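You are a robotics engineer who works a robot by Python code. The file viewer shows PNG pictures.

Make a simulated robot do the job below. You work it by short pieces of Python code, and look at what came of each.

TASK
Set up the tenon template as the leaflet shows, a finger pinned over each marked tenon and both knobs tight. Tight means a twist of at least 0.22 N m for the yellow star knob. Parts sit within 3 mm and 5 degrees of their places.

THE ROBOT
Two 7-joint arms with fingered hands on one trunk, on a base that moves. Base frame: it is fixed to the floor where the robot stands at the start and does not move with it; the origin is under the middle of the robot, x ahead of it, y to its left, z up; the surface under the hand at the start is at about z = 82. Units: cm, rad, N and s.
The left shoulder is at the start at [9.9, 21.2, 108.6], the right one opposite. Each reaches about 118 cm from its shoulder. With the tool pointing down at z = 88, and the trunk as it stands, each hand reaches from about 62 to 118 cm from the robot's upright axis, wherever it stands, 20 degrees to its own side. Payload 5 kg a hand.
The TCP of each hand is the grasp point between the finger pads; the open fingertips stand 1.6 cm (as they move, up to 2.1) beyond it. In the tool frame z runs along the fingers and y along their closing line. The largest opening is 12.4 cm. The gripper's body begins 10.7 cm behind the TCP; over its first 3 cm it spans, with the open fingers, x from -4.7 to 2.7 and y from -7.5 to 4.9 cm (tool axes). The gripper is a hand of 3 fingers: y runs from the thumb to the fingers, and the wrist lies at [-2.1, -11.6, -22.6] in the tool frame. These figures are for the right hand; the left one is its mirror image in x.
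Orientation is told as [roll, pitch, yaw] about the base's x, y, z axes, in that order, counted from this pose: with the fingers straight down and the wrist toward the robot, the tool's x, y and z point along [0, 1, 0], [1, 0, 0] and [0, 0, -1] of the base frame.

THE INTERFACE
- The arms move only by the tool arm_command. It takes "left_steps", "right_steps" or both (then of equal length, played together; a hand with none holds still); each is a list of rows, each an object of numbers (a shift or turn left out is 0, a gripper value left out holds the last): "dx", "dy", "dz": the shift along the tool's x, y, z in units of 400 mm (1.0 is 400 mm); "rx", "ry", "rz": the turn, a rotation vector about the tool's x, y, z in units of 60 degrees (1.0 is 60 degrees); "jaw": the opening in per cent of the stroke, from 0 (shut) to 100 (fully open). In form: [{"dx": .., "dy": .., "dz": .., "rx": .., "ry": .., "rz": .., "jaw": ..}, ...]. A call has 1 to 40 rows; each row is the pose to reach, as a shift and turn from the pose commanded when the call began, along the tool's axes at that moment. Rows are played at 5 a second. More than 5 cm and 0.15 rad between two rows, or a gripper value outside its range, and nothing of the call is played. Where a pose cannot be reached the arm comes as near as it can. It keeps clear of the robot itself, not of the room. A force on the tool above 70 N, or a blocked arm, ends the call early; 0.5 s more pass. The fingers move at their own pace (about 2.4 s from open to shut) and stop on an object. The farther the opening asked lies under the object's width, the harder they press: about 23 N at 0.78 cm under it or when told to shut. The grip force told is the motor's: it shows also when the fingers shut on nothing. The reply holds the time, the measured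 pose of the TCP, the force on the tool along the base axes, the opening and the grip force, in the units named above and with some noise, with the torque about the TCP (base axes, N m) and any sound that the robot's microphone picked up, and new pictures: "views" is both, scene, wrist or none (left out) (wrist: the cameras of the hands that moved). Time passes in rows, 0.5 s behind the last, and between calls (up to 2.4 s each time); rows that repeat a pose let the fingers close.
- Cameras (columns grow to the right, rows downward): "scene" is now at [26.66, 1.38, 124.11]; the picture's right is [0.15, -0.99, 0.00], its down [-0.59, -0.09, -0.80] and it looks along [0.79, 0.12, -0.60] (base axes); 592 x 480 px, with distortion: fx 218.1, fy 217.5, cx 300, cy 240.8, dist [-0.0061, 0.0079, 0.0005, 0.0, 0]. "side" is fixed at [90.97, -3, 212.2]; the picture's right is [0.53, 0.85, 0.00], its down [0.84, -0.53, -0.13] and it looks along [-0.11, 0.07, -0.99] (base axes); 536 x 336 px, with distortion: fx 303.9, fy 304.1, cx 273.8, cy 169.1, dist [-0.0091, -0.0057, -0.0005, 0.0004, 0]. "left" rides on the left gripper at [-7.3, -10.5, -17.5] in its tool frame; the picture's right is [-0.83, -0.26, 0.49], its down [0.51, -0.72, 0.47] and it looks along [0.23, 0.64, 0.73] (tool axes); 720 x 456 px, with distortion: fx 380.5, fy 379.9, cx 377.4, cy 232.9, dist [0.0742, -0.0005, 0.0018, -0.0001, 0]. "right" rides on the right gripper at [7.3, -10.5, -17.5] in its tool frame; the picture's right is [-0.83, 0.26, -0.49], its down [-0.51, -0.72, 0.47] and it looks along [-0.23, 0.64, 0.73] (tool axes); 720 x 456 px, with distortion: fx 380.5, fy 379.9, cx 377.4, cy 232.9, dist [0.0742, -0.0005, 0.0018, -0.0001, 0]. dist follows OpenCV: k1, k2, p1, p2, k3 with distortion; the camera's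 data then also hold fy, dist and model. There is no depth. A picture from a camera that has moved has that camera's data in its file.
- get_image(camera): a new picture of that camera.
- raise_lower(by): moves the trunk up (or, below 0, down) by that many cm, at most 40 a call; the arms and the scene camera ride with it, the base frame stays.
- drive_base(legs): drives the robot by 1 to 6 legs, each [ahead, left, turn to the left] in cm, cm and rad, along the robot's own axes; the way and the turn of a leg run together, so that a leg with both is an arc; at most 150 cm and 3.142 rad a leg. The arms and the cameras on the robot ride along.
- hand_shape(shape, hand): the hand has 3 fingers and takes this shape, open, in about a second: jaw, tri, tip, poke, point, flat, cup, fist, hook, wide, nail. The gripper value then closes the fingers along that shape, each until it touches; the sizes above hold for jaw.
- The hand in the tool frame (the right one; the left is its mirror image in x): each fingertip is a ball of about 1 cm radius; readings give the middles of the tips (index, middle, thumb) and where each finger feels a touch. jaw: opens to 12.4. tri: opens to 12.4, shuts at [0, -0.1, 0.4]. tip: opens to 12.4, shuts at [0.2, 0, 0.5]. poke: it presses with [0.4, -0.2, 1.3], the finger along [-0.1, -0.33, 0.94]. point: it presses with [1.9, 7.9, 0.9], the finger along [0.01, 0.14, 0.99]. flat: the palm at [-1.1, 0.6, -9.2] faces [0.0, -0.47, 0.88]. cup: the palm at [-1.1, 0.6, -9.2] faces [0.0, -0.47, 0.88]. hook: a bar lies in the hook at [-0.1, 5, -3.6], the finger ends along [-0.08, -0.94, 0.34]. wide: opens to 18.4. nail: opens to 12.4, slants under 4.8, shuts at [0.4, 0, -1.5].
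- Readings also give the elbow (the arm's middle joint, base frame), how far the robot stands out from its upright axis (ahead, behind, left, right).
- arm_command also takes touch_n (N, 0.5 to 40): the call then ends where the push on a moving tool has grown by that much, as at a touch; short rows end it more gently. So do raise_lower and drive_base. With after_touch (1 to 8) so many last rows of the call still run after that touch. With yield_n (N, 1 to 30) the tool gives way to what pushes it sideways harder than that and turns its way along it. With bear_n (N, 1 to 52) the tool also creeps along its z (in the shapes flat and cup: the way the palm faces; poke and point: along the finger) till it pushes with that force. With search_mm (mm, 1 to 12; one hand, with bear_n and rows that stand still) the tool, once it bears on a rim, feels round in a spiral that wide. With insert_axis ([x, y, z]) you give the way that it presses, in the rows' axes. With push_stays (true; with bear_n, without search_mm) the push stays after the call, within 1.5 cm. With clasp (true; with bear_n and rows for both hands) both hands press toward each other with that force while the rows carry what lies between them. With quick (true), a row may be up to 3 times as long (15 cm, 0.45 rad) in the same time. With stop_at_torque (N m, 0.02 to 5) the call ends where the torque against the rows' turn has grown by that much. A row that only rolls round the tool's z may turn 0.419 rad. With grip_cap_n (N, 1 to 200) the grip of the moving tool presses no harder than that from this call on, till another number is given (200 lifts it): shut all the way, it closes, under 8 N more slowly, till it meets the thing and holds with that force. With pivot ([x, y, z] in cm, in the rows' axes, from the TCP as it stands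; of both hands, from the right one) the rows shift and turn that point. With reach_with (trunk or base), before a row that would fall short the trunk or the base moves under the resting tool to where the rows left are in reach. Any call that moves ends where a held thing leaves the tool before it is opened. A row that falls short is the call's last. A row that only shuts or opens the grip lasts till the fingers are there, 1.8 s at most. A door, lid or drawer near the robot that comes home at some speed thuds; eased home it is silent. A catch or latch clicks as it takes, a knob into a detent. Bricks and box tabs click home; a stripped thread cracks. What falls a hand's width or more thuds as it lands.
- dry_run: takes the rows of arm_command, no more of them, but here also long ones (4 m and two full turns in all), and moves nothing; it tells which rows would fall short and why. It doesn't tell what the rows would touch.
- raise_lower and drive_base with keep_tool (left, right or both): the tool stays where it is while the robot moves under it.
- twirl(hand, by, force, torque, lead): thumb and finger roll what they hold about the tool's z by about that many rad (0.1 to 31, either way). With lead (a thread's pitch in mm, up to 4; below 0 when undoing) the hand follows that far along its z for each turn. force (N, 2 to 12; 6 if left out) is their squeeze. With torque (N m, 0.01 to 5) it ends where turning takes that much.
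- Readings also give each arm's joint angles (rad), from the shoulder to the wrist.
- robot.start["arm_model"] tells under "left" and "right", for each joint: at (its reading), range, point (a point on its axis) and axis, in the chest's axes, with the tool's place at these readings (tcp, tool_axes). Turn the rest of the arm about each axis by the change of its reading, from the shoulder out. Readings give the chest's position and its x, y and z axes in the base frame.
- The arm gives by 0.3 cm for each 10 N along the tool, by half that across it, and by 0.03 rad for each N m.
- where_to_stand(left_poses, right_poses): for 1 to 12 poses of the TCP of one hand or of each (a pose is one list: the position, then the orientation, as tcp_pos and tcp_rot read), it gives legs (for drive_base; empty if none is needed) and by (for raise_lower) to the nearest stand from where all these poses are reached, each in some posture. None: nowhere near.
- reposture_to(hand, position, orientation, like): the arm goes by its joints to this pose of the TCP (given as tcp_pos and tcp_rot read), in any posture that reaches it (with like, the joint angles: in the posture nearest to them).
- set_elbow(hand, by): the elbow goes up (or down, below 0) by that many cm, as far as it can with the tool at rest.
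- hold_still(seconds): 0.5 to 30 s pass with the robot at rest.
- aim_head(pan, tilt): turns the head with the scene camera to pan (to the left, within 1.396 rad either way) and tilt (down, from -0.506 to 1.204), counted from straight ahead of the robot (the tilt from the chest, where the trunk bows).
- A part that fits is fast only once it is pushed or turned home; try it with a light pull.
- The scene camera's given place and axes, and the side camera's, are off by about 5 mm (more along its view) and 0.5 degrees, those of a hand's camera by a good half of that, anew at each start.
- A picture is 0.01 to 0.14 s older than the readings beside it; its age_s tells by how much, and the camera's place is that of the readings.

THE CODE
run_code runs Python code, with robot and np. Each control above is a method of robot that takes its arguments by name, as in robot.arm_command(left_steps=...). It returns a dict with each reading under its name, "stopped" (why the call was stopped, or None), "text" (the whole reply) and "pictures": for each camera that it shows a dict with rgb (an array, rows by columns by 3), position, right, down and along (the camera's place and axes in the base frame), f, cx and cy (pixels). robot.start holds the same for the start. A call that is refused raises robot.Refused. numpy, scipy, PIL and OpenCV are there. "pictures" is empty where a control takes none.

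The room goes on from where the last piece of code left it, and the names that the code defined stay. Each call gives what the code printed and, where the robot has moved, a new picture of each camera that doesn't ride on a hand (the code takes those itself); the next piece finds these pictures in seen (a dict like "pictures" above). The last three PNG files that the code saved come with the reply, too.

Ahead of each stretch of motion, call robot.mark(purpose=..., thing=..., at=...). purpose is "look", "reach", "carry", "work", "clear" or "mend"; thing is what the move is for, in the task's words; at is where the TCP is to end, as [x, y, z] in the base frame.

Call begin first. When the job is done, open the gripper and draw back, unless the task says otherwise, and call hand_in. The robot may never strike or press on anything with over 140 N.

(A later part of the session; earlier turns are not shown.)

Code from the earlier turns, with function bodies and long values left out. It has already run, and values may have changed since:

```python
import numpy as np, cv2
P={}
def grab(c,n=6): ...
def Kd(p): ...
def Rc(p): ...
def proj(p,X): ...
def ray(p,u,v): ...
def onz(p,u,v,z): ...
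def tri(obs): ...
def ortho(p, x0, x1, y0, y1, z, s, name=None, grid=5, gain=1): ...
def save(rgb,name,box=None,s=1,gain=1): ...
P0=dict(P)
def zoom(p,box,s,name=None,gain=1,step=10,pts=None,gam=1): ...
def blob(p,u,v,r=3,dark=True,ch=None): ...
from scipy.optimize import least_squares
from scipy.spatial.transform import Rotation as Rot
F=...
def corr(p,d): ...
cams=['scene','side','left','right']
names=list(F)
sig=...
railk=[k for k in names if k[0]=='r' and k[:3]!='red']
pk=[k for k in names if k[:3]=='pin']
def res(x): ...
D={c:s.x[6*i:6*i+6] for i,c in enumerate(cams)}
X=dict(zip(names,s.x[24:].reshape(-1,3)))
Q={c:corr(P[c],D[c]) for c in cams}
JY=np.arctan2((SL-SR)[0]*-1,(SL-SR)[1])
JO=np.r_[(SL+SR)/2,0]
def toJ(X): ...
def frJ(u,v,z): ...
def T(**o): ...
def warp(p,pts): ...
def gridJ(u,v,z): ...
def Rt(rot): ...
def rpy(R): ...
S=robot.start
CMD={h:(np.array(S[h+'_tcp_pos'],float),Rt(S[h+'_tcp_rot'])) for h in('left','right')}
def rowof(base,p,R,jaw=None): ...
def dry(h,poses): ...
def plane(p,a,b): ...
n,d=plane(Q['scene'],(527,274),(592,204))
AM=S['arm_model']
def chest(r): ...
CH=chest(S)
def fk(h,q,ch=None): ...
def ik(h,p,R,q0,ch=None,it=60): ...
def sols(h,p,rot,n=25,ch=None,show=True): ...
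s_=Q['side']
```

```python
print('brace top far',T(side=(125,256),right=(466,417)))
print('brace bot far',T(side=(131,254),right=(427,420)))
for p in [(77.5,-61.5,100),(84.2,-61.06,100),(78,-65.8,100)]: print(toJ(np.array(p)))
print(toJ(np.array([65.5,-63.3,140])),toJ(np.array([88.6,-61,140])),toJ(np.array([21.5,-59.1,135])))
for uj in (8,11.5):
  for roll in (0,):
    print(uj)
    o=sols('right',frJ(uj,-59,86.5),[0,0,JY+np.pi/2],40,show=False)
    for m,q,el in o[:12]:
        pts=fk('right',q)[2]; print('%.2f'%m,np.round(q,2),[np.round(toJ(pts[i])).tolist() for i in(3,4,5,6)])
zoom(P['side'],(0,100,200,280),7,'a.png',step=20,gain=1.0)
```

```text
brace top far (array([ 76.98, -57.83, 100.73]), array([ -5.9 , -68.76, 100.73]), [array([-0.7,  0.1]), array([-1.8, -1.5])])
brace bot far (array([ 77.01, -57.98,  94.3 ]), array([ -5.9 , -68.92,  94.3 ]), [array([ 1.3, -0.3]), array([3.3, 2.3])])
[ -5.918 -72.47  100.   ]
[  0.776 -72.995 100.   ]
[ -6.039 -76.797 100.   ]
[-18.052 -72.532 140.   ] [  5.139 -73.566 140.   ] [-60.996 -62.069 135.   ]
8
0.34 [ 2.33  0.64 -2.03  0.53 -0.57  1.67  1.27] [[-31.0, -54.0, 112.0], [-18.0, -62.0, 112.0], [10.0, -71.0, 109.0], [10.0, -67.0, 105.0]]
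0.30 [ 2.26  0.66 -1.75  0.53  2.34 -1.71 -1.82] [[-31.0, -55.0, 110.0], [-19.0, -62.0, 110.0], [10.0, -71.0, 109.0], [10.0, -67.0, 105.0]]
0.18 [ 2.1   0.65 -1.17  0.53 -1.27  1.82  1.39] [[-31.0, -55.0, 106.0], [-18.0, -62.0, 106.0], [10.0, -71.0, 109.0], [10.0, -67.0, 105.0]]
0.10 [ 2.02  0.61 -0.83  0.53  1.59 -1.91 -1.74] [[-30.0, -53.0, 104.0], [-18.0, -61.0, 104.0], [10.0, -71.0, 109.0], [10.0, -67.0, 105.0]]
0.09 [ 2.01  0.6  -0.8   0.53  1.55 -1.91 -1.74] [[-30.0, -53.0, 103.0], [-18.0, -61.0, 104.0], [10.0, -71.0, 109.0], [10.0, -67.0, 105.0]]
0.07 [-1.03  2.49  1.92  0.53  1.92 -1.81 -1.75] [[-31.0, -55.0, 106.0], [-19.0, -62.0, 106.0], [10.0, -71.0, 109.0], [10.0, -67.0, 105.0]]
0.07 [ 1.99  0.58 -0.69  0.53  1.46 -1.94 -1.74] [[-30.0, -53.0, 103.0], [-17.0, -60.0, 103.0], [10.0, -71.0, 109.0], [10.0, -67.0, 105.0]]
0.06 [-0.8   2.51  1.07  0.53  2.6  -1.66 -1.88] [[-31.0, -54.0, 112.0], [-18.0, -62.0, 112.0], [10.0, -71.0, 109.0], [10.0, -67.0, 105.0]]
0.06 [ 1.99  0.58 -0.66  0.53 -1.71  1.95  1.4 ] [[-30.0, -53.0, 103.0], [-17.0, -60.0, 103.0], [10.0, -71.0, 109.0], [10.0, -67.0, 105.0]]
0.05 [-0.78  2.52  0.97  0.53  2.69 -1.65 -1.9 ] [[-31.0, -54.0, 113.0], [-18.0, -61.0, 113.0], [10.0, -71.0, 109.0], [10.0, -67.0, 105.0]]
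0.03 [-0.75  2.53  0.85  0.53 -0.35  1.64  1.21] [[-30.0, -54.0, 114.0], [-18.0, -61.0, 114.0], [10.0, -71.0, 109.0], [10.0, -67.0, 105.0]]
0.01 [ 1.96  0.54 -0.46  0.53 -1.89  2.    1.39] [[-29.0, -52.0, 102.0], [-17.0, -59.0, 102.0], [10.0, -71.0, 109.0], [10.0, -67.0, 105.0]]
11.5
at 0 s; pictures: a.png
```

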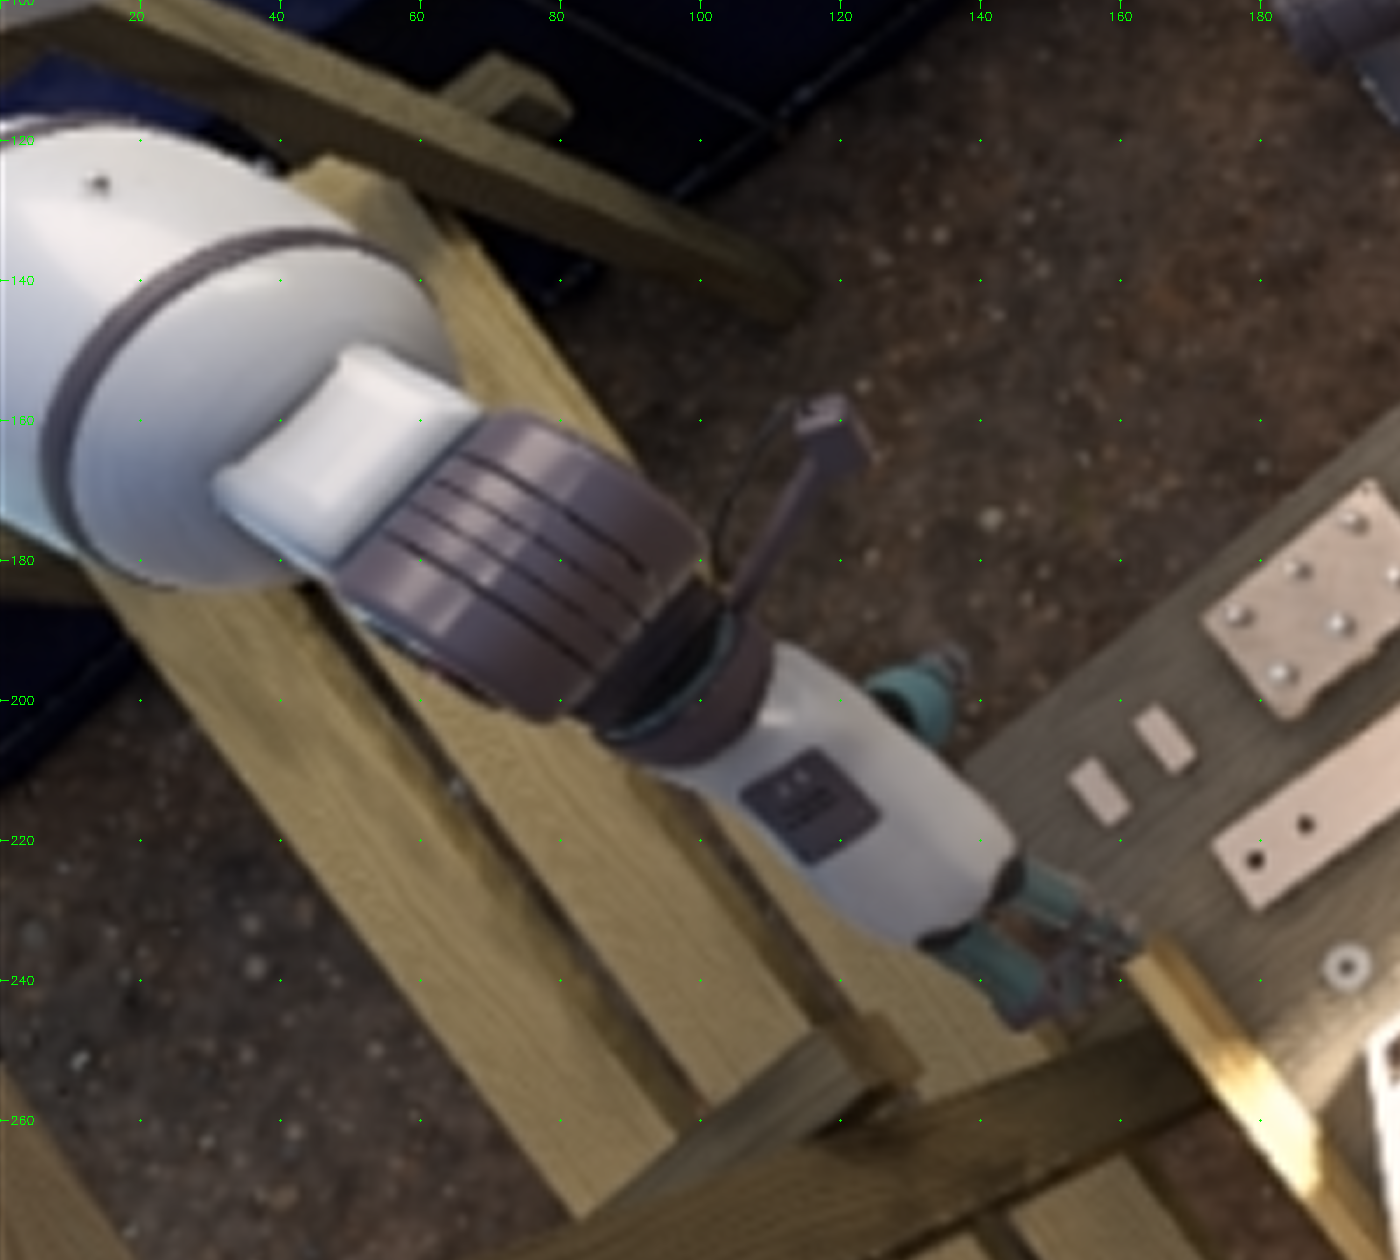

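```python
def fam(q): return ('A' if q[1]>np.pi/2 else 'B')+('+' if q[5]>0 else '-')
def ikm(h,p,R,q0,ch=None,n=25,w=0.15):
    # IK with a null-space pull away from the joint limits
    rg=np.array(AM[h]['range']); q,e=ik(h,p,R,q0,ch)
    for i in range(n):
        pp,RR,pts,ax=fk(h,q,ch)
        Jm=np.vstack([np.cross(ax,pp-pts).T/30,ax.T]); nv=np.linalg.svd(Jm)[2][-1]
        g=np.exp(-(q-rg[:,0])/0.2)-np.exp(-(rg[:,1]-q)/0.2)
        st=np.clip(nv@g*w*3,-w,w)
        if abs(st)<2e-3: break
        q2,e2=ik(h,p,R,np.clip(q+nv*st,rg[:,0],rg[:,1]),ch,it=8)
        if e2>max(e,1e-3): break
        q,e=q2,e2
    return q,e
def survey(h,L):
    rg=np.array(AM[h]['range'])
    for nm,p,o in L:
        out=sols(h,p,o,24,show=False); best={}
        for m,q,el in out:
            f=fam(q)
            if f not in best:
                q2,e=ikm(h,np.array(p),Rt(o),q,n=12); best[f]=q2
        print(nm)
        for f in sorted(best):
            q=best[f]; print('   ',f,'m %.2f'%np.minimum(q-rg[:,0],rg[:,1]-q).min(),np.round(q,2),np.round(fk(h,q)[2][3]))
H=np.pi/2
survey('right',[('strip pick',frJ(7,-58.9,87),[0,0,JY-H]),('strip back',frJ(-15,-52,99),[0,0,JY-H]),('strip place',frJ(-16.7,-4.5,91),[0,0,JY]),
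('rail pick',frJ(10,2,84.5),[0,0,JY-.07]),('rail place',frJ(0,-20,95),[0,0,JY]),('pin pick',frJ(-16.6,-33.4,87),[0,0,JY+.75]),('pin place',frJ(-1.8,13,92),[0,0,JY+.75]),
('fC pick',frJ(-4.5,-44,84),[0,0,JY-.08]),('fC place',frJ(-4,-13,92),[0,0,JY+H]),('washer',frJ(3.2,-50.8,84),[0,0,JY]),('knob',frJ(0,-21.3,96),[0,0,JY])])
```

```text
strip pick
    A+ m 0.17 [-0.55  2.39  0.93  1.37 -1.81  1.53 -1.14] [ 45. -52. 121.]
    A- m 0.17 [-0.55  2.39  0.94  1.37  1.33 -1.54  2.  ] [ 45. -52. 121.]
    B+ m 0.26 [ 1.63 -0.11  0.46  1.37  2.08  1.75 -2.46] [ 52. -18.  85.]
    B- m 0.26 [ 1.64 -0.14  0.51  1.37 -1.1  -1.72  0.66] [ 52. -16.  86.]
strip back
    A+ m 0.31 [ 0.12  2.25  0.52  2.04 -1.6   1.62 -0.91] [ 28. -57. 135.]
    A- m 0.34 [ 0.09  2.23  0.56  2.04  1.52 -1.65  2.23] [ 28. -58. 133.]
    B+ m 0.02 [ 2.78  1.12 -1.97  2.04 -1.82  1.99 -0.96] [ 31. -63. 120.]
    B- m 0.02 [ 2.78  1.12 -1.97  2.04  1.33 -1.99  2.18] [ 31. -63. 120.]
strip place
    B+ m 0.16 [ 2.34  0.56 -1.58  2.35 -2.08  1.59 -1.49] [ 52. -43. 115.]
    B- m 0.16 [ 2.28  0.56 -1.51  2.35  1.04 -1.64  1.62] [ 52. -43. 112.]
rail pick
    B+ m 0.62 [ 2.16  0.27 -1.55  1.6  -2.23  1.39 -1.83] [ 57. -30. 107.]
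    B- m 0.22 [ 1.53 -0.05 -0.69  1.6   0.16 -1.79  0.66] [ 49. -17.  81.]
rail place
    A+ m 0.17 [-0.48  2.4   1.2   1.99 -1.89  1.1  -1.93] [ 44. -51. 124.]
    A- m 0.20 [-0.66  2.36  1.43  1.99  1.19 -1.24  1.16] [ 45. -52. 118.]
    B+ m 0.52 [ 2.19  0.77 -1.36  1.99 -2.06  1.44 -2.08] [ 47. -52. 109.]
    B- m 0.32 [ 1.86  0.66 -0.94  1.99  0.92 -1.69  0.91] [ 48. -48.  97.]
pin pick
    A+ m 0.23 [ 0.18  2.34  0.14  2.21 -0.76  0.25  2.61] [ 28. -55. 137.]
    A- m 0.30 [-0.1   1.96  0.62  2.21  1.75 -0.64 -0.05] [ 25. -65. 122.]
    B+ m 0.01 [ 1.11  0.68 -0.05  2.21 -1.91  1.8   3.  ] [ 30. -51.  77.]
    B- m 0.30 [ 1.3   1.12 -0.48  2.21  1.44 -1.32 -0.03] [ 26. -63.  93.]
pin place
    B+ m 0.51 [ 2.17  0.26 -1.4   1.76 -1.95  1.2  -2.49] [ 57. -30. 107.]
    B- m 0.50 [ 1.86  0.15 -1.05  1.76  0.96 -1.51  0.48] [ 55. -25.  94.]
fC pick
    A+ m 0.40 [-0.14  2.17  0.49  2.01 -1.98  0.66 -2.02] [ 32. -60. 127.]
    A- m 0.46 [-0.21  2.1   0.6   2.01  1.16 -0.73  1.07] [ 31. -61. 124.]
    B+ m 0.50 [ 1.77  1.18 -1.1   2.01 -2.12  1.22 -2.38] [ 30. -64. 101.]
    B- m 0.50 [ 1.36  1.01 -0.55  2.01  0.91 -1.44  0.61] [ 30. -61.  91.]
fC place
    A+ m 0.12 [-0.73  2.45  1.4   1.72 -0.95  1.05  2.3 ] [ 48. -49. 116.]
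    A- m 0.11 [-0.68  2.45  1.35  1.72  2.23 -1.02 -0.87] [ 48. -49. 118.]
    B+ m 0.62 [ 2.35  0.7  -1.64  1.72 -1.01  1.09  2.34] [ 48. -49. 114.]
    B- m 0.43 [ 1.79  0.54 -0.85  1.72  1.67 -1.58 -0.63] [ 50. -44.  94.]
washer
    A+ m 0.36 [-0.27  2.2   0.57  1.71 -1.63  0.54 -2.5 ] [ 35. -59. 125.]
    A- m 0.42 [-0.34  2.15  0.69  1.71  1.46 -0.61  0.63] [ 35. -60. 122.]
    B+ m 0.33 [ 1.91  1.12 -1.24  1.71 -1.96  1.07 -2.67] [ 33. -63. 103.]
    B- m 0.77 [ 1.61  1.03 -0.8   1.71  1.07 -1.24  0.39] [ 33. -61.  96.]
knob
    A+ m 0.18 [-0.44  2.38  1.17  1.99 -1.86  1.08 -1.96] [ 43. -52. 125.]
    A- m 0.23 [-0.65  2.34  1.44  1.99  1.21 -1.24  1.13] [ 44. -53. 118.]
    B+ m 0.53 [ 2.19  0.79 -1.34  1.99 -2.04  1.45 -2.11] [ 46. -53. 109.]
    B- m 0.32 [ 1.88  0.68 -0.93  1.99  0.94 -1.68  0.89] [ 48. -49.  98.]
at 0 s; pictures: none, as the robot has not moved
```

```python
def RJ(yaw,tx=0,ty=0):
    # yaw in the jig frame; tx, ty: turn about the tool's own x and y
    return Rt([0,0,JY+yaw])@Rot.from_rotvec([tx,ty,0]).as_matrix()
def dryR(h,poses):
    try:
        r=robot.dry_run(**{h+'_steps':[rowof(CMD[h],p,R) for p,R in poses]})
        return r['text'].split('\n')[0]
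    except robot.Refused as e: return 'refused '+str(e)
print(toJ(RJ(0,0,.1)@np.array([0,0,-20])+JO))
for v in (-4.5,-6):
  for ty in (0,.06,.12):
    for z in (91,):
        print(v,ty,dryR('right',[(frJ(11.55+v,-58.9,95),RJ(-H,0,ty)),(frJ(11.55+v,-58.9,87),RJ(-H,0,ty)),(frJ(-14,-54,98),RJ(-H,0,ty)),(frJ(-16,-30,99),RJ(-.7,0,ty)),(frJ(-17,v,95),RJ(0,0,ty)),(frJ(-16.7,v,z),RJ(0,0,ty))]))
print(robot.where_to_stand(right_poses=[list(frJ(-16.7,-4.5,91))+[0,0,JY]])['text'])
```

```text
[-0.    -1.997 19.9  ]
-4.5 0 right hand would fall short: row 5, 6 (row 5: joint 2 at its end (1 is at the shoulder); short by 1.1 cm and 0.035 rad; another posture of the arm reaches the last pose; with reach_with the robot looks for a place from which the rows are in reach)
-4.5 0.06 every row is in reach
-4.5 0.12 every row is in reach
-6 0 every row is in reach
-6 0.06 every row is in reach
-6 0.12 every row is in reach
legs: []
by: 0.0
at 0 s; pictures: scene, side
```

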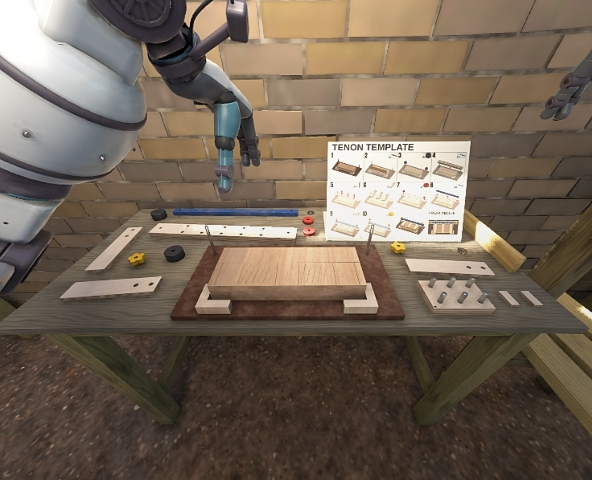

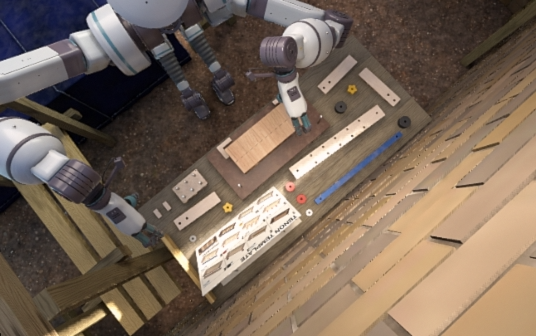

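```python
from scipy.interpolate import PchipInterpolator, CubicSpline
LAST=dict(S)
def pose(h,r=None):
    r=r or LAST
    return np.array(r[h+'_tcp_pos'],float),Rt(r[h+'_tcp_rot'])
JAW={'left':100.,'right':100.}
def W(cm): return cm/12.4*100
def spline(h,wps,start=None):
    p0,R0=start or pose(h)
    ps=[p0]; rv=[np.zeros(3)]; js=[JAW[h]]; Rs=[R0]
    for w in wps:
        ps.append(np.array(w[0],float)); Rn=w[1] if len(w)>1 and w[1] is not None else Rs[-1]; Rs.append(Rn)
        rv.append(Rot.from_matrix(Rn@R0.T).as_rotvec()); js.append(w[2] if len(w)>2 and w[2] is not None else js[-1])
    ps=np.array(ps); rv=np.array(rv)
    d=np.maximum(np.linalg.norm(np.diff(ps,axis=0),axis=1),np.linalg.norm(np.diff(rv,axis=0),axis=1)*28)+1e-3
    t=np.r_[0,np.cumsum(d)]
    f=PchipInterpolator(t,np.c_[np.array([toJ(p) for p in ps]),rv,js])
    tt=np.linspace(0,t[-1],400); Y=f(tt)
    dl=np.maximum(np.linalg.norm(np.diff(Y[:,:3],axis=0),axis=1),np.linalg.norm(np.diff(Y[:,3:6],axis=0),axis=1)*28)+1e-6
    L=np.r_[0,np.cumsum(dl)]
    def at(s):
        y=f(np.interp(s*L[-1],L,tt)); return frJ(*y[:3]),Rot.from_rotvec(y[3:6]).as_matrix()@R0,float(y[6])
    return at,L[-1]
def prof(n,k=3):
    i=np.arange(n)+.5; v=np.minimum(np.minimum(i/k,(n-i)/(k+1)),1); return np.cumsum(v)/v.sum()
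def plan(sp=3.6,n=None,hold=0,**hw):
    sp_={h:spline(h,w) for h,w in hw.items() if w}
    Lm=max(L for a,L in sp_.values())
    if n is None:
        n=1
        while np.diff(np.r_[0,prof(n)]).max()*Lm>sp: n+=1
    out={}
    for h,(at,L) in sp_.items():
        ps=[at(s) for s in prof(n)]; ps+= [ps[-1]]*hold
        out[h]=ps
    return out
def rows_of(pl):
    return {h+'_steps':[rowof(pose(h),p,R,j) for p,R,j in ps] for h,ps in pl.items()}
def tilt_of(R):
    y=R[:,1]; x=R[:,0]; yaw=np.arctan2(y[1],y[0])-JY
    e=Rot.from_matrix(RJ(yaw).T@R).as_rotvec()
    return np.round([yaw,e[0],e[1]],3)
def report(r,hs=('left','right'),full=False):
    if r.get('stopped'): print('STOPPED:',r['stopped'])
    for h in hs:
        p,R=pose(h,r)
        print(h,'J',np.round(toJ(p),2),'yaw,tx,ty',tilt_of(R),'F',r[h+'_contact_force'],'T',r[h+'_ft_torque'],'gap',r[h+'_finger_gap'],'grip',r[h+'_grip_force'])
        print('   q',r[h+'_joint angles'],'elbJ',np.round(toJ(np.array(r[h+'_elbow']))),'tips',r[h+'_fingertips'])
    ex={k:v for k,v in r.items() if k not in S and k not in('pictures',)}
    if ex: print('  ',ex)
    print('t',r['clock'],'chest',r['chest position'],r['robot x, y, heading'])
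def upd(r):
    global LAST,CH
    LAST=dict(LAST); LAST.update({k:v for k,v in r.items() if k!='pictures'}); CH=chest(LAST); return r
def run(pl,quiet=False,check=True,**kw):
    rw=rows_of(pl)
    if check:
        t=robot.dry_run(**rw)['text']
        if 'fall short' in t: print(t); raise RuntimeError('not in reach')
    r=upd(robot.arm_command(**rw,**kw))
    for h in pl: JAW[h]=pl[h][-1][2]
    if not quiet: report(dict(LAST,**r),list(pl))
    return r
def sim(pl,every=3):
    for h,ps in pl.items():
        q=np.array(LAST[h+'_joint angles'])
        for i,(p,R,j) in enumerate(ps):
            q,e=ikm(h,p,R,q,n=1,w=0.03)
            if i%every==0 or i==len(ps)-1:
                pts=fk(h,q)[2]; print(h,i,np.round(toJ(p)),'e%.3f'%e,np.round(q,2),'elb',np.round(toJ(pts[3])),'wr',np.round(toJ(pts[5])))
def shot(c,n=4): 
    p=grab(c,n); return corr(p,D[c])
RS=RJ(-H,0,0.1)
pl=plan(right=[(frJ(-1,-54,106),RJ(-1.15,0,.07),W(6)),(frJ(5.0,-58.9,94),RS,W(4.6))],left=[(frJ(0,31,103),RJ(-.4),W(9)),(frJ(1.1,33.7,95),RJ(-.5),W(7.6))])
print(len(pl['left'])); sim(pl)
print(robot.dry_run(**rows_of(pl))['text'])
```

```text
16
right 0 [ -8. -48. 118.] e0.000 [ 0.32  2.17  0.62  1.8   1.82 -1.11  0.62] elb [-61. -62. 135.] wr [-19. -48. 141.]
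right 3 [ -6. -49. 116.] e0.000 [ 0.32  2.24  0.55  1.82  1.71 -1.13  0.96] elb [-60. -61. 137.] wr [-18. -47. 139.]
right 6 [ -4. -51. 112.] e0.000 [ 0.25  2.33  0.49  1.81  1.61 -1.17  1.38] elb [-56. -58. 139.] wr [-14. -45. 134.]
right 9 [ -1. -54. 105.] e0.000 [ 0.1   2.42  0.47  1.73  1.57 -1.24  1.75] elb [-50. -56. 139.] wr [ -9. -45. 128.]
right 12 [  3. -58.  97.] e0.000 [-0.12  2.48  0.48  1.57  1.57 -1.28  2.02] elb [-43. -55. 135.] wr [ -2. -46. 120.]
right 15 [  5. -59.  94.] e0.000 [-0.21  2.49  0.52  1.5   1.55 -1.31  2.09] elb [-40. -55. 132.] wr [  1. -47. 116.]
left 0 [ -5.   9. 110.] e0.000 [ 1.98  0.8  -0.69  2.14  1.15 -1.99  0.98] elb [-22.  46. 103.] wr [-16.  13. 132.]
left 3 [ -4.  15. 109.] e0.000 [ 1.95  0.95 -0.67  2.12  1.22 -1.87  0.85] elb [-26.  52. 104.] wr [-15.  20. 132.]
left 6 [ -2.  23. 108.] e0.000 [ 1.86  1.11 -0.62  2.06  1.3  -1.71  0.63] elb [-33.  57. 104.] wr [-13.  28. 130.]
left 9 [ -0.  30. 104.] e0.000 [ 1.73  1.26 -0.58  1.99  1.39 -1.52  0.39] elb [-38.  61. 104.] wr [-10.  36. 127.]
left 12 [ 1. 33. 98.] e0.000 [ 1.57  1.35 -0.59  1.95  1.45 -1.32  0.2 ] elb [-43.  63. 104.] wr [ -9.  40. 120.]
left 15 [ 1. 34. 95.] e0.000 [ 1.52  1.37 -0.6   1.94  1.47 -1.25  0.15] elb [-44.  64. 104.] wr [ -8.  41. 118.]
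every row is in reach
left fingertips at the last pose, as now bent (base frame): [[75.7, 41.2, 94.7], [76.6, 43.5, 94.6], [62.6, 47.0, 94.9]]
right fingertips at the last pose, as now bent (base frame): [[88.4, -53.4, 93.7], [85.9, -53.8, 93.3], [85.4, -39.4, 93.8]]
at 0 s; pictures: scene, side
```

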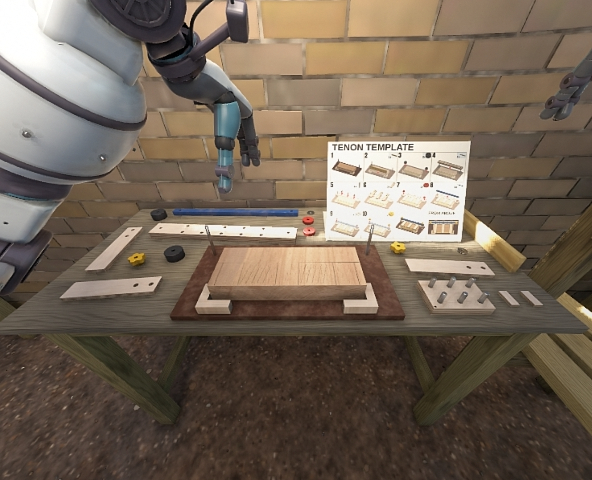

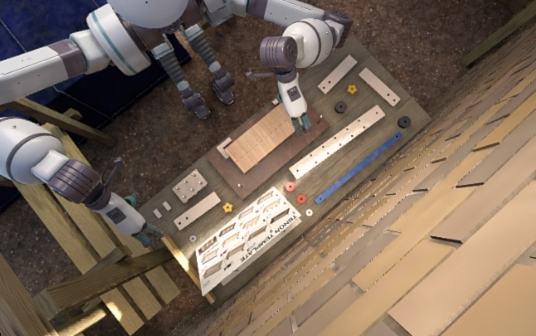

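```python
def mark(purpose,thing,p): robot.mark(purpose=purpose,thing=thing,at=[float(round(x,1)) for x in p])
mark('reach','backing strip',frJ(6.05,-58.9,86.9))
r=run(pl)
pr=shot('right'); pL=shot('left')
zoom(pr,(0,0,720,456),2,'a.png',step=40,gain=1.3)
zoom(pL,(0,0,720,456),2,'b.png',step=40,gain=1.2)
```

```text
right J [  4.89 -58.83  93.92] yaw,tx,ty [-1.567  0.002  0.099] F [-0.4, 0.0, 0.1] T [0.01, 0.01, 0.0] gap 4.68 grip 0.1
   q [-0.298, 2.4, 0.7, 1.496, 1.44, -1.421, 2.075] elbJ [-41. -58. 128.] tips [[0.82, 3.3, 0.51], [-1.61, 3.27, 0.47], [0.01, -3.44, 0.28]]
left J [ 1.23 33.6  94.99] yaw,tx,ty [-0.494  0.002  0.001] F [-0.7, 0.5, -0.2] T [0.0, -0.02, 0.01] gap 7.65 grip 0.0
   q [1.696, 1.403, -0.815, 1.939, 1.485, -1.204, 0.161] elbJ [-44.  64. 106.] tips [[-0.88, 4.79, 0.47], [1.58, 4.78, 0.31], [-0.01, -4.76, 0.4]]
   {"left joints allow a turn about the tool's z of": [3.142, -2.793], "right joints allow a turn about the tool's z of": [1.222, -3.84]}
t 3.7 chest [8.2, -0.07, 109.94] [-0.02, -0.08, 0.0]
at 4 s; pictures: scene, side, a.png, b.png
```

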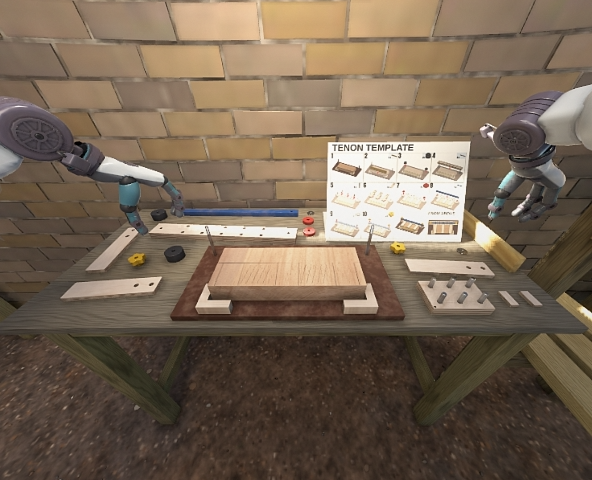

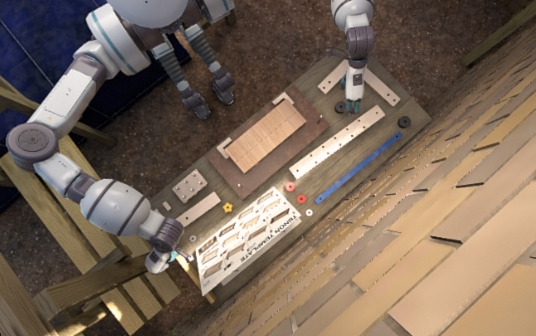

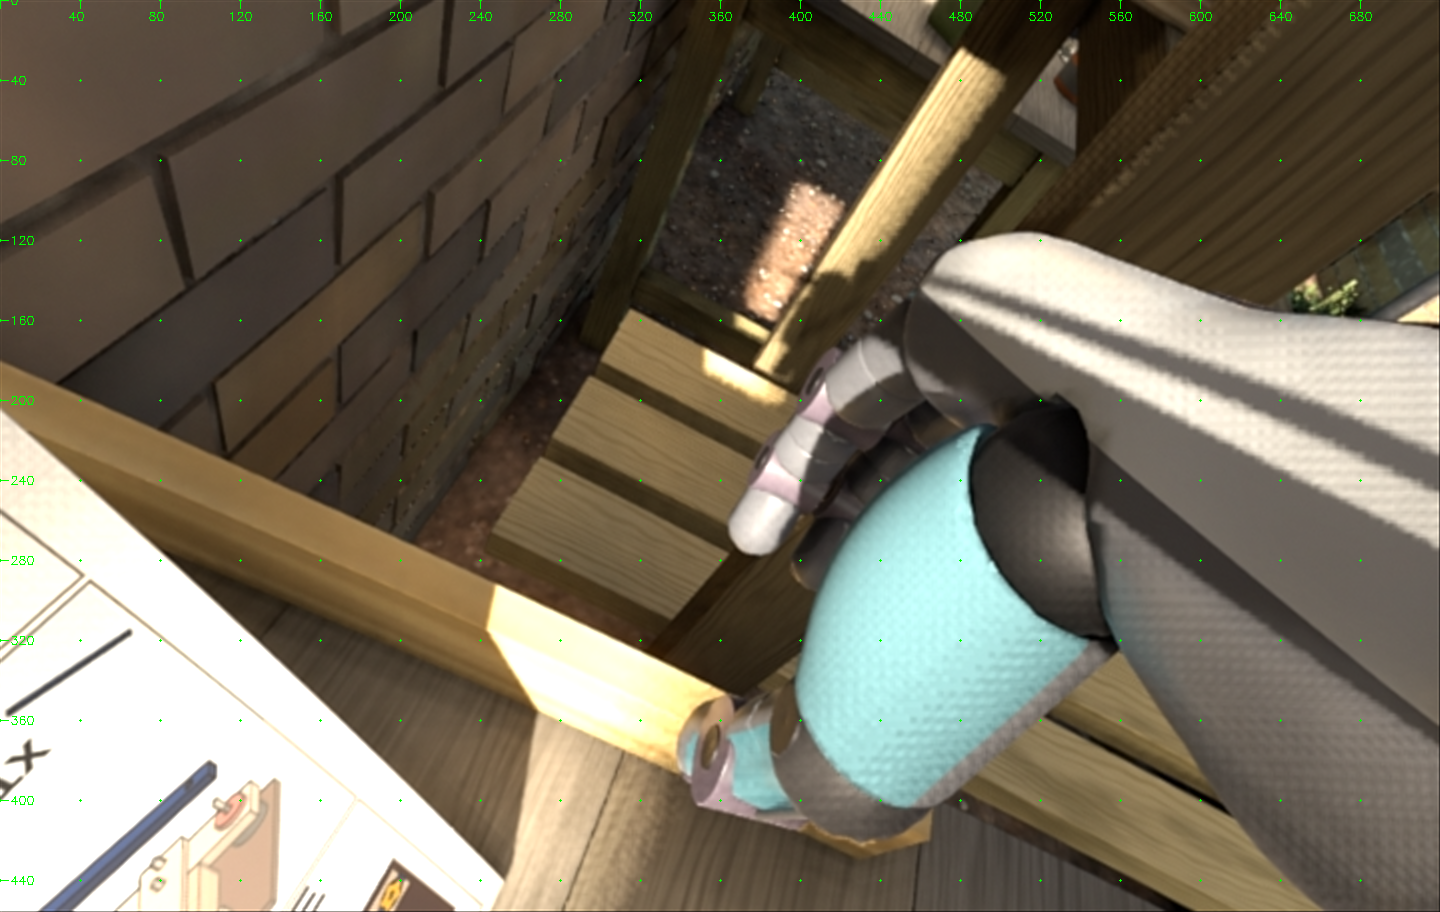

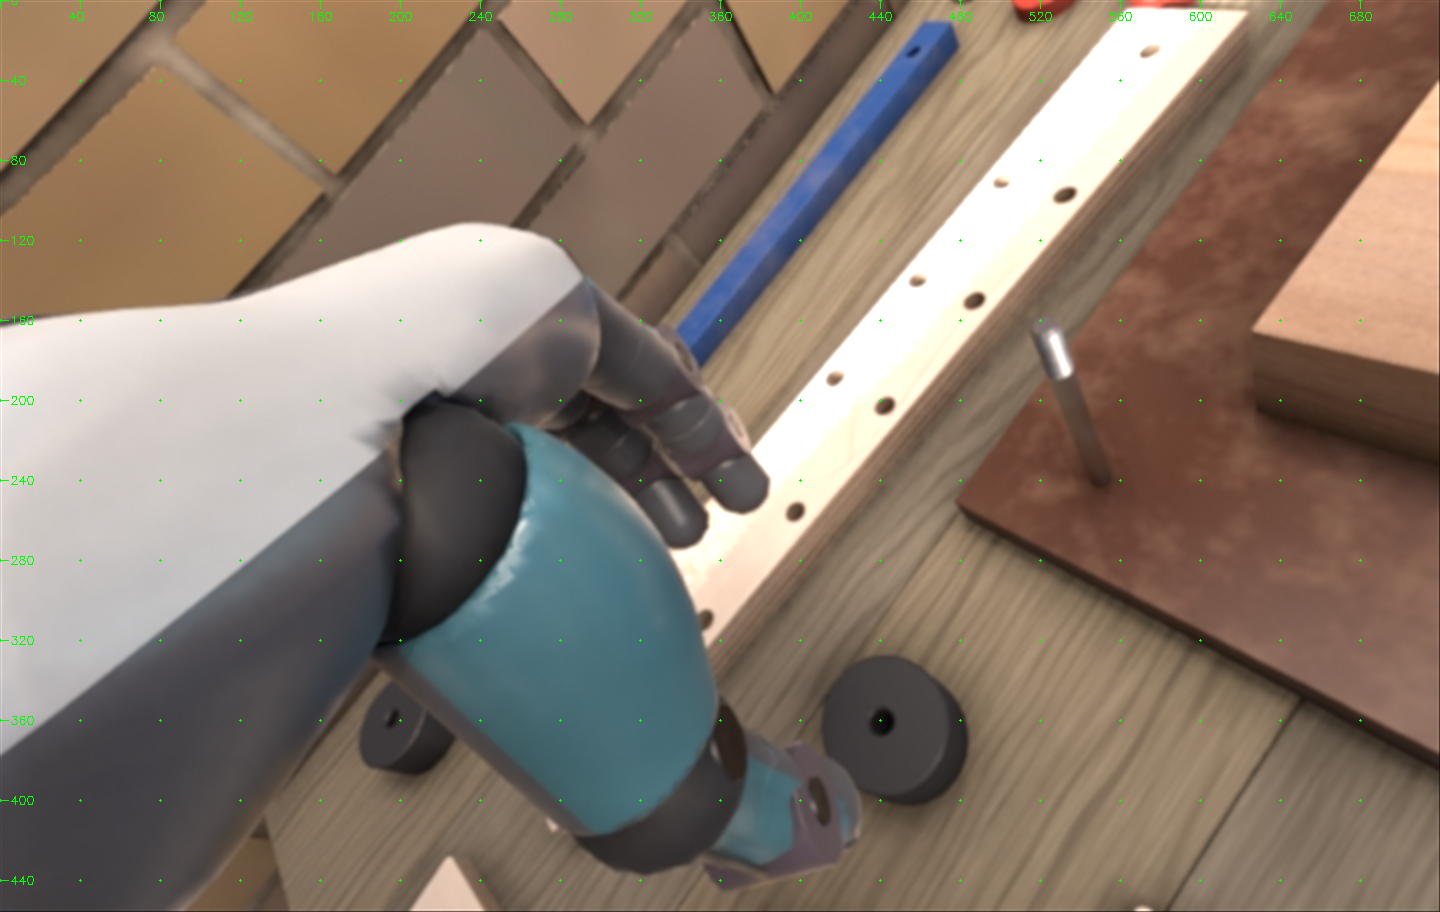

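```python
def seg(a,b,n=12): return np.linspace(a,b,n)
pts=np.vstack([seg(frJ(-5.25,v,z),frJ(28.35,v,z),24) for v,z in [(-58.15,86.95),(-59.7,86.95),(-58.1,82.33)]])
zoom(pr,(0,160,480,456),3.2,'a.png',step=20,gain=1.0,pts=proj(pr,pts))
zoom(pL,(380,0,720,420),3,'b.png',step=20,gain=1.1,pts=proj(pL,np.array([X[k] for k in names])))
print(toJ(tri([(pr,249,292.5),(Q['right'],361,285.3)])[0]),toJ(tri([(pr,245,314.5),(Q['right'],351.5,285.5)])[0]),toJ(tri([(pr,268,355.5),(Q['right'],334,312)])[0]))
```

```text
[ 12.263 -59.554  87.084] [ 11.766 -58.138  86.817] [  8.948 -57.988  81.879]
at 4 s; pictures: a.png, b.png
```

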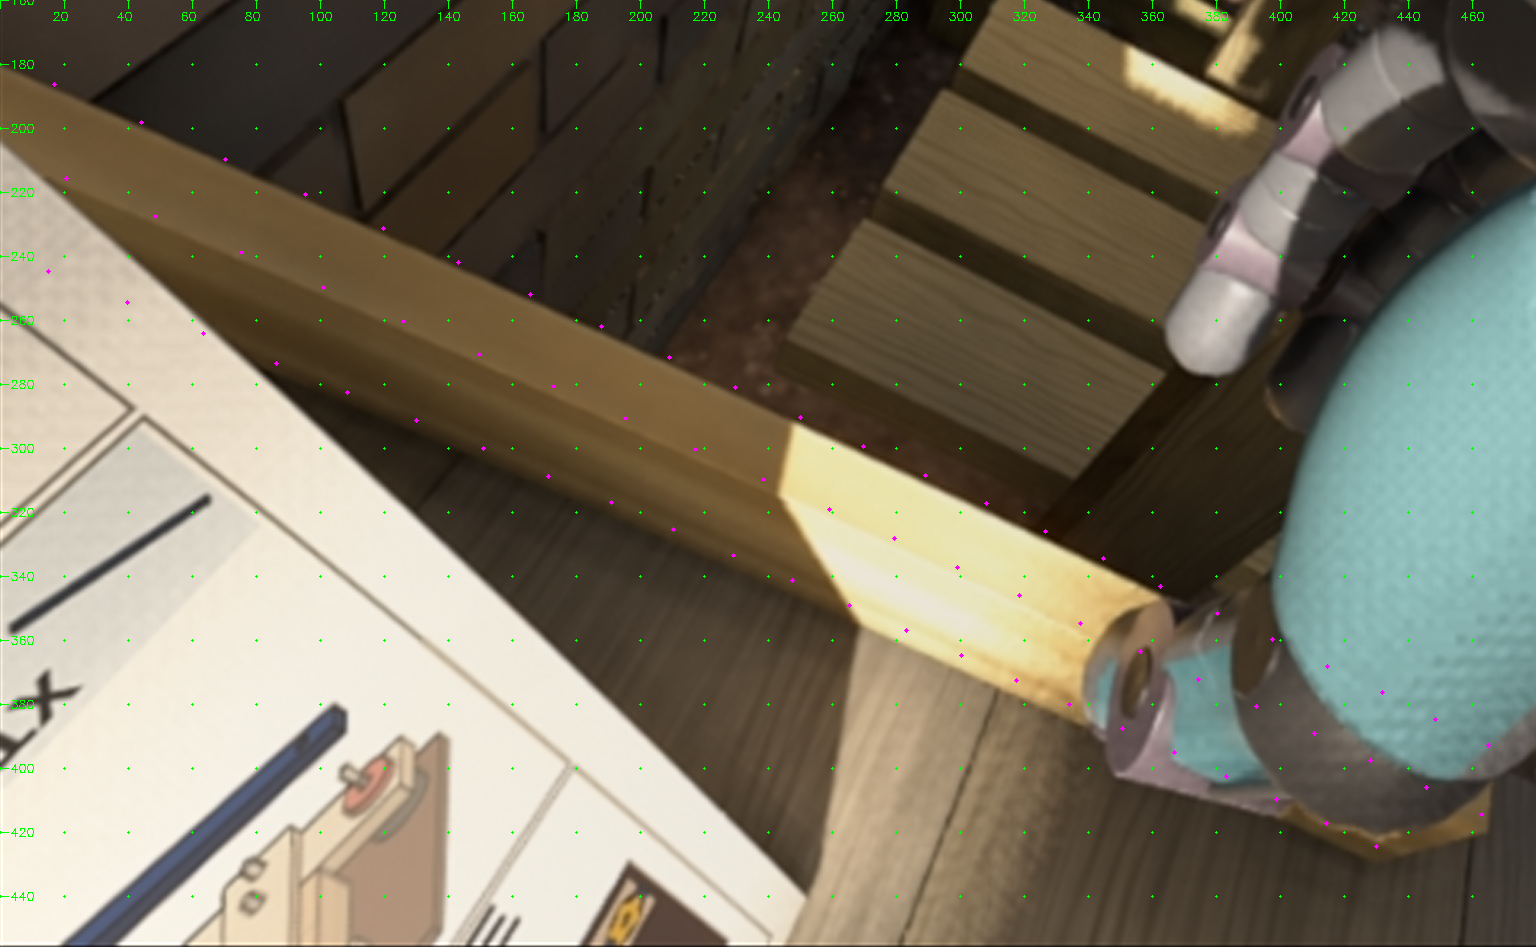

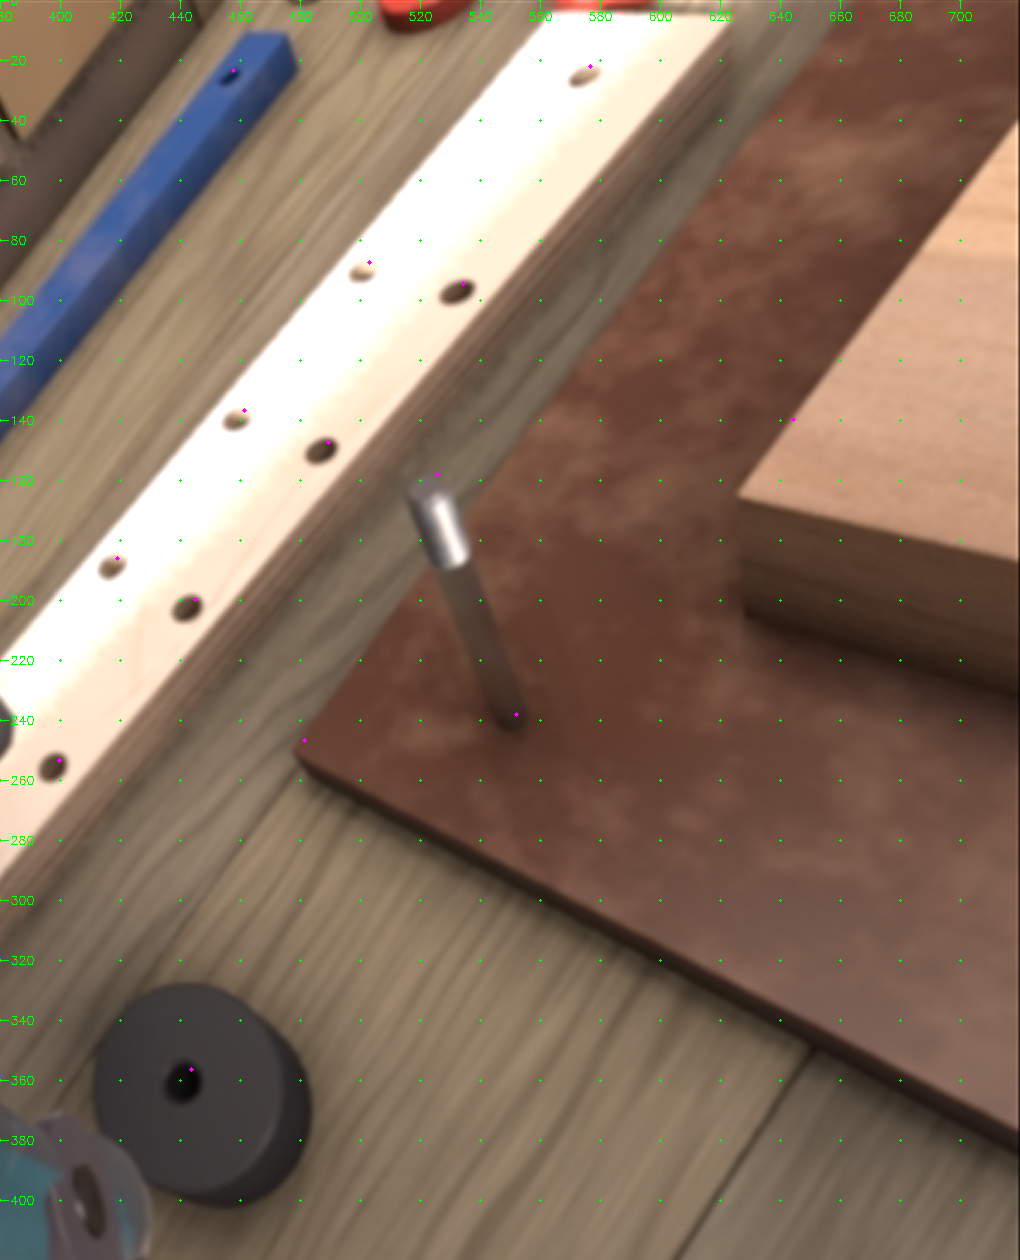

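```python
def grab(c,n=4):
    ps=[robot.get_image(camera=c)['pictures'][c] for i in range(n)]
    p=dict(ps[-1]); p['rgb']=np.mean([np.asarray(q['rgb'],float) for q in ps],0)
    for k in('position','right','down','along'): p[k]=np.mean([q[k] for q in ps],0)
    p['cam']=c; p['spread']=np.std([q['position'] for q in ps],0)
    return p
PIC={c+'0':dict(P0[c],cam=c) for c in cams}
OBS=[]
for j,k in enumerate(names):
    for c in F[k]: OBS.append((c+'0',k,tuple(F[k][c]),(0.2 if j<25 else 0.5)*(1.5 if c in('left','right') else 1)))
GR=[railk,fk,pk,['redN','redF'],['blkN','blkF'],['knobL','knobR'],['washF','washR'],['blueL','blueR'],['studLt','studRt'],['wpFR','wpFL','wpNR'],['baseFR','baseFL','baseNR','studLb','studRb']]
VERT=[('studLt','studLb'),('studRt','studRb')]
ZFIX={}; XFIX={}
DP={}
def pic(k): return corr(PIC[k],D[PIC[k]['cam']]+DP.get(k,np.zeros(6)))
def BA(show=1.0):
    global D,X,DP
    pk_=sorted({o[0] for o in OBS}); nm=sorted({o[1] for o in OBS})
    for k in nm:
        if k not in X: X[k]=tri([(pic(o[0]),)+tuple(o[2]) for o in OBS if o[1]==k])[0]
    ix={k:i for i,k in enumerate(nm)}
    by={k:([ix[o[1]] for o in OBS if o[0]==k],np.array([o[2] for o in OBS if o[0]==k]),np.array([o[3] for o in OBS if o[0]==k])[:,None]) for k in pk_}
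    sp=np.array([.03,.03,.03,.001,.001,.001]); n1=24+6*len(pk_)
    Xp=np.array([X[k] for k in nm])
    def res(x):
        Dd=x[:24].reshape(4,6); dp=x[24:n1].reshape(-1,6); Xx=x[n1:].reshape(-1,3); o=[(Dd/np.array([sig[c] for c in cams])).ravel(),(dp/sp).ravel(),((Xx-Xp)/20).ravel()]
        for i,k in enumerate(pk_):
            q=corr(PIC[k],Dd[cams.index(PIC[k]['cam'])]+dp[i]); idx,uv,w=by[k]
            o.append(((proj(q,Xx[idx])-uv)/w).ravel())
        for g in GR:
            z=np.array([Xx[ix[k],2] for k in g if k in ix]); o.append((z-z.mean())/0.03)
        for a,b in VERT: o.append((Xx[ix[a],:2]-Xx[ix[b],:2])/0.02)
        for k,(z,s_) in ZFIX.items(): o.append([(Xx[ix[k],2]-z)/s_])
        for k,(z,s_) in XFIX.items(): o.append((Xx[ix[k],:2]-z)/s_)
        return np.concatenate(o)
    x0=np.r_[np.concatenate([D[c] for c in cams]),np.concatenate([DP.get(k,np.zeros(6)) for k in pk_]),Xp.ravel()]
    s=least_squares(res,x0,loss='soft_l1',x_scale='jac',max_nfev=25)
    D={c:s.x[6*i:6*i+6] for i,c in enumerate(cams)}; DP=dict(zip(pk_,s.x[24:n1].reshape(-1,6)))
    X.update(dict(zip(nm,s.x[n1:].reshape(-1,3))))
    for c in cams: print(c,D[c][:3],np.round(D[c][3:]*1000,1))
    for k in pk_:
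        q=pic(k); e=[(o[1],np.round(proj(q,X[o[1]])-o[2],1).tolist()) for o in OBS if o[0]==k]
        print(k,'rms %.2f'%np.sqrt(np.mean([np.square(x[1]) for x in e])),np.round(DP[k][:3],2),np.round(DP[k][3:]*1000,1),[x for x in e if np.hypot(*x[1])>show])
def add(k,d,s=0.5):
    for n_,uv in d.items(): OBS.append((k,n_,tuple(uv),s))
def showX(ks):
    for k in ks: print(k,np.round(toJ(X[k]),2))
PIC['left1']=grab('left'); PIC['right1']=grab('right'); print(PIC['left1']['spread'])
add('left1',{'blueR':(456.4,25.4),'railR':(574.7,25.5),'r5f':(500.7,91),'r5n':(532.3,97.3),'r4f':(458.7,140.2),'r4n':(487,150.2),'r3f':(417.3,189),'r3n':(442.4,202.7),'r2n':(397.6,255.8),'blkN':(440.8,360.5),'blkF':(195.8,358.8),'baseFL':(478,250.5)})
OBS[:]=[o for o in OBS if o[1]!='wpFL']; X.pop('wpFL')
add('left1',{'wpFL':(625.7,164.7)},0.7); add('scene0',{'wpFL':(223.8,247.4)})
add('left1',{'studLt':(522.5,163.5),'studLb':(550,239)},1.0)
add('right1',{'sun1':(249,292.5),'sun2':(244,314.5),'sun3':(268.5,355.5),'stripNb':(430,429.5)},1.0)
add('right0',{'sun1':(361,285.3),'sun2':(351.5,285.5),'sun3':(334,312),'stripNb':(312.7,408)},0.8)
add('scene0',{'stripNb':(508.5,271.7)},0.5)
BA()
showX(['studLt','studRt','studLb','wpFL','wpFR','wpNR','stopRi','blkN','blkF','railL','railR','stripN','stripFo','stripNb','sun1','sun2','sun3','washR','fC1'])
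zoom(PIC['left1'],(500,140,580,260),10,'a.png',gain=1.2)
```

```text
[0. 0. 0.]
Traceback (most recent call last):
  File "code19", line 57, in <module>
    BA()
    ~~^^
  File "code19", line 38, in BA
    s=least_squares(res,x0,loss='soft_l1',x_scale='jac',max_nfev=25)
  File "code19", line 32, in res
    z=np.array([Xx[ix[k],2] for k in g if k in ix]); o.append((z-z.mean())/0.03)
                                     ^
TypeError: 'function' object is not iterable
at 4 s; pictures: none, as the robot has not moved
```

```python
GR[1]=[k for k in names if k[0]=='f']
BA()
showX(['studLt','studRt','studLb','wpFL','wpFR','wpNR','stopRi','blkN','blkF','railL','railR','stripN','stripFo','stripNb','sun1','sun2','sun3','washR','fC1'])
zoom(PIC['left1'],(500,140,580,260),10,'a.png',gain=1.2)
```

```text
scene [ 0.318 -0.082  0.278] [-0.6 -2.2 12.1]
side [ 0.083  0.075 -0.429] [ 0.  -0.   1.1]
left [-0.136  0.098  0.46 ] [-0.9 -2.   3.7]
right [-0.057 -0.087 -0.023] [-1.3  0.8  1.7]
left0 rms 0.10 [-0.01  0.01  0.01] [-0.2 -0.5  0.5] []
left1 rms 0.22 [ 0.01 -0.01 -0.01] [ 0.1  0.3 -0.3] []
right0 rms 0.24 [ 0.  0. -0.] [-0.2  0.1  0.1] []
right1 rms 0.19 [-0. -0.  0.] [ 0.1 -0.1 -0. ] []
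scene0 rms 0.16 [ 0. -0.  0.] [-0.  -0.   0.1] []
side0 rms 0.18 [ 0.  0. -0.] [ 0. -0.  0.] []
studLt [ 0.36 21.64 93.51]
studRt [  0.28 -21.26  93.51]
studLb [ 0.36 21.65 83.72]
wpFL [-2.69 17.14 88.78]
wpFR [ -2.68 -16.83  88.78]
wpNR [-15.73 -16.74  88.79]
stopRi [-17.34 -16.83  86.16]
blkN [ 1.49 34.04 84.6 ]
blkF [24.53 50.8  84.62]
railL [13.71 44.13 84.4 ]
railR [10.38  1.25 84.41]
stripN [ -4.92 -59.9   86.65]
stripFo [ 28.72 -59.91  86.59]
stripNb [ -5.25 -57.93  82.13]
sun1 [ 12.31 -59.55  87.13]
sun2 [ 11.89 -58.19  86.74]
sun3 [  9.01 -58.01  81.94]
washR [  3.45 -50.86  82.17]
fC1 [ -4.93 -50.91  83.2 ]
at 4 s; pictures: a.png
```

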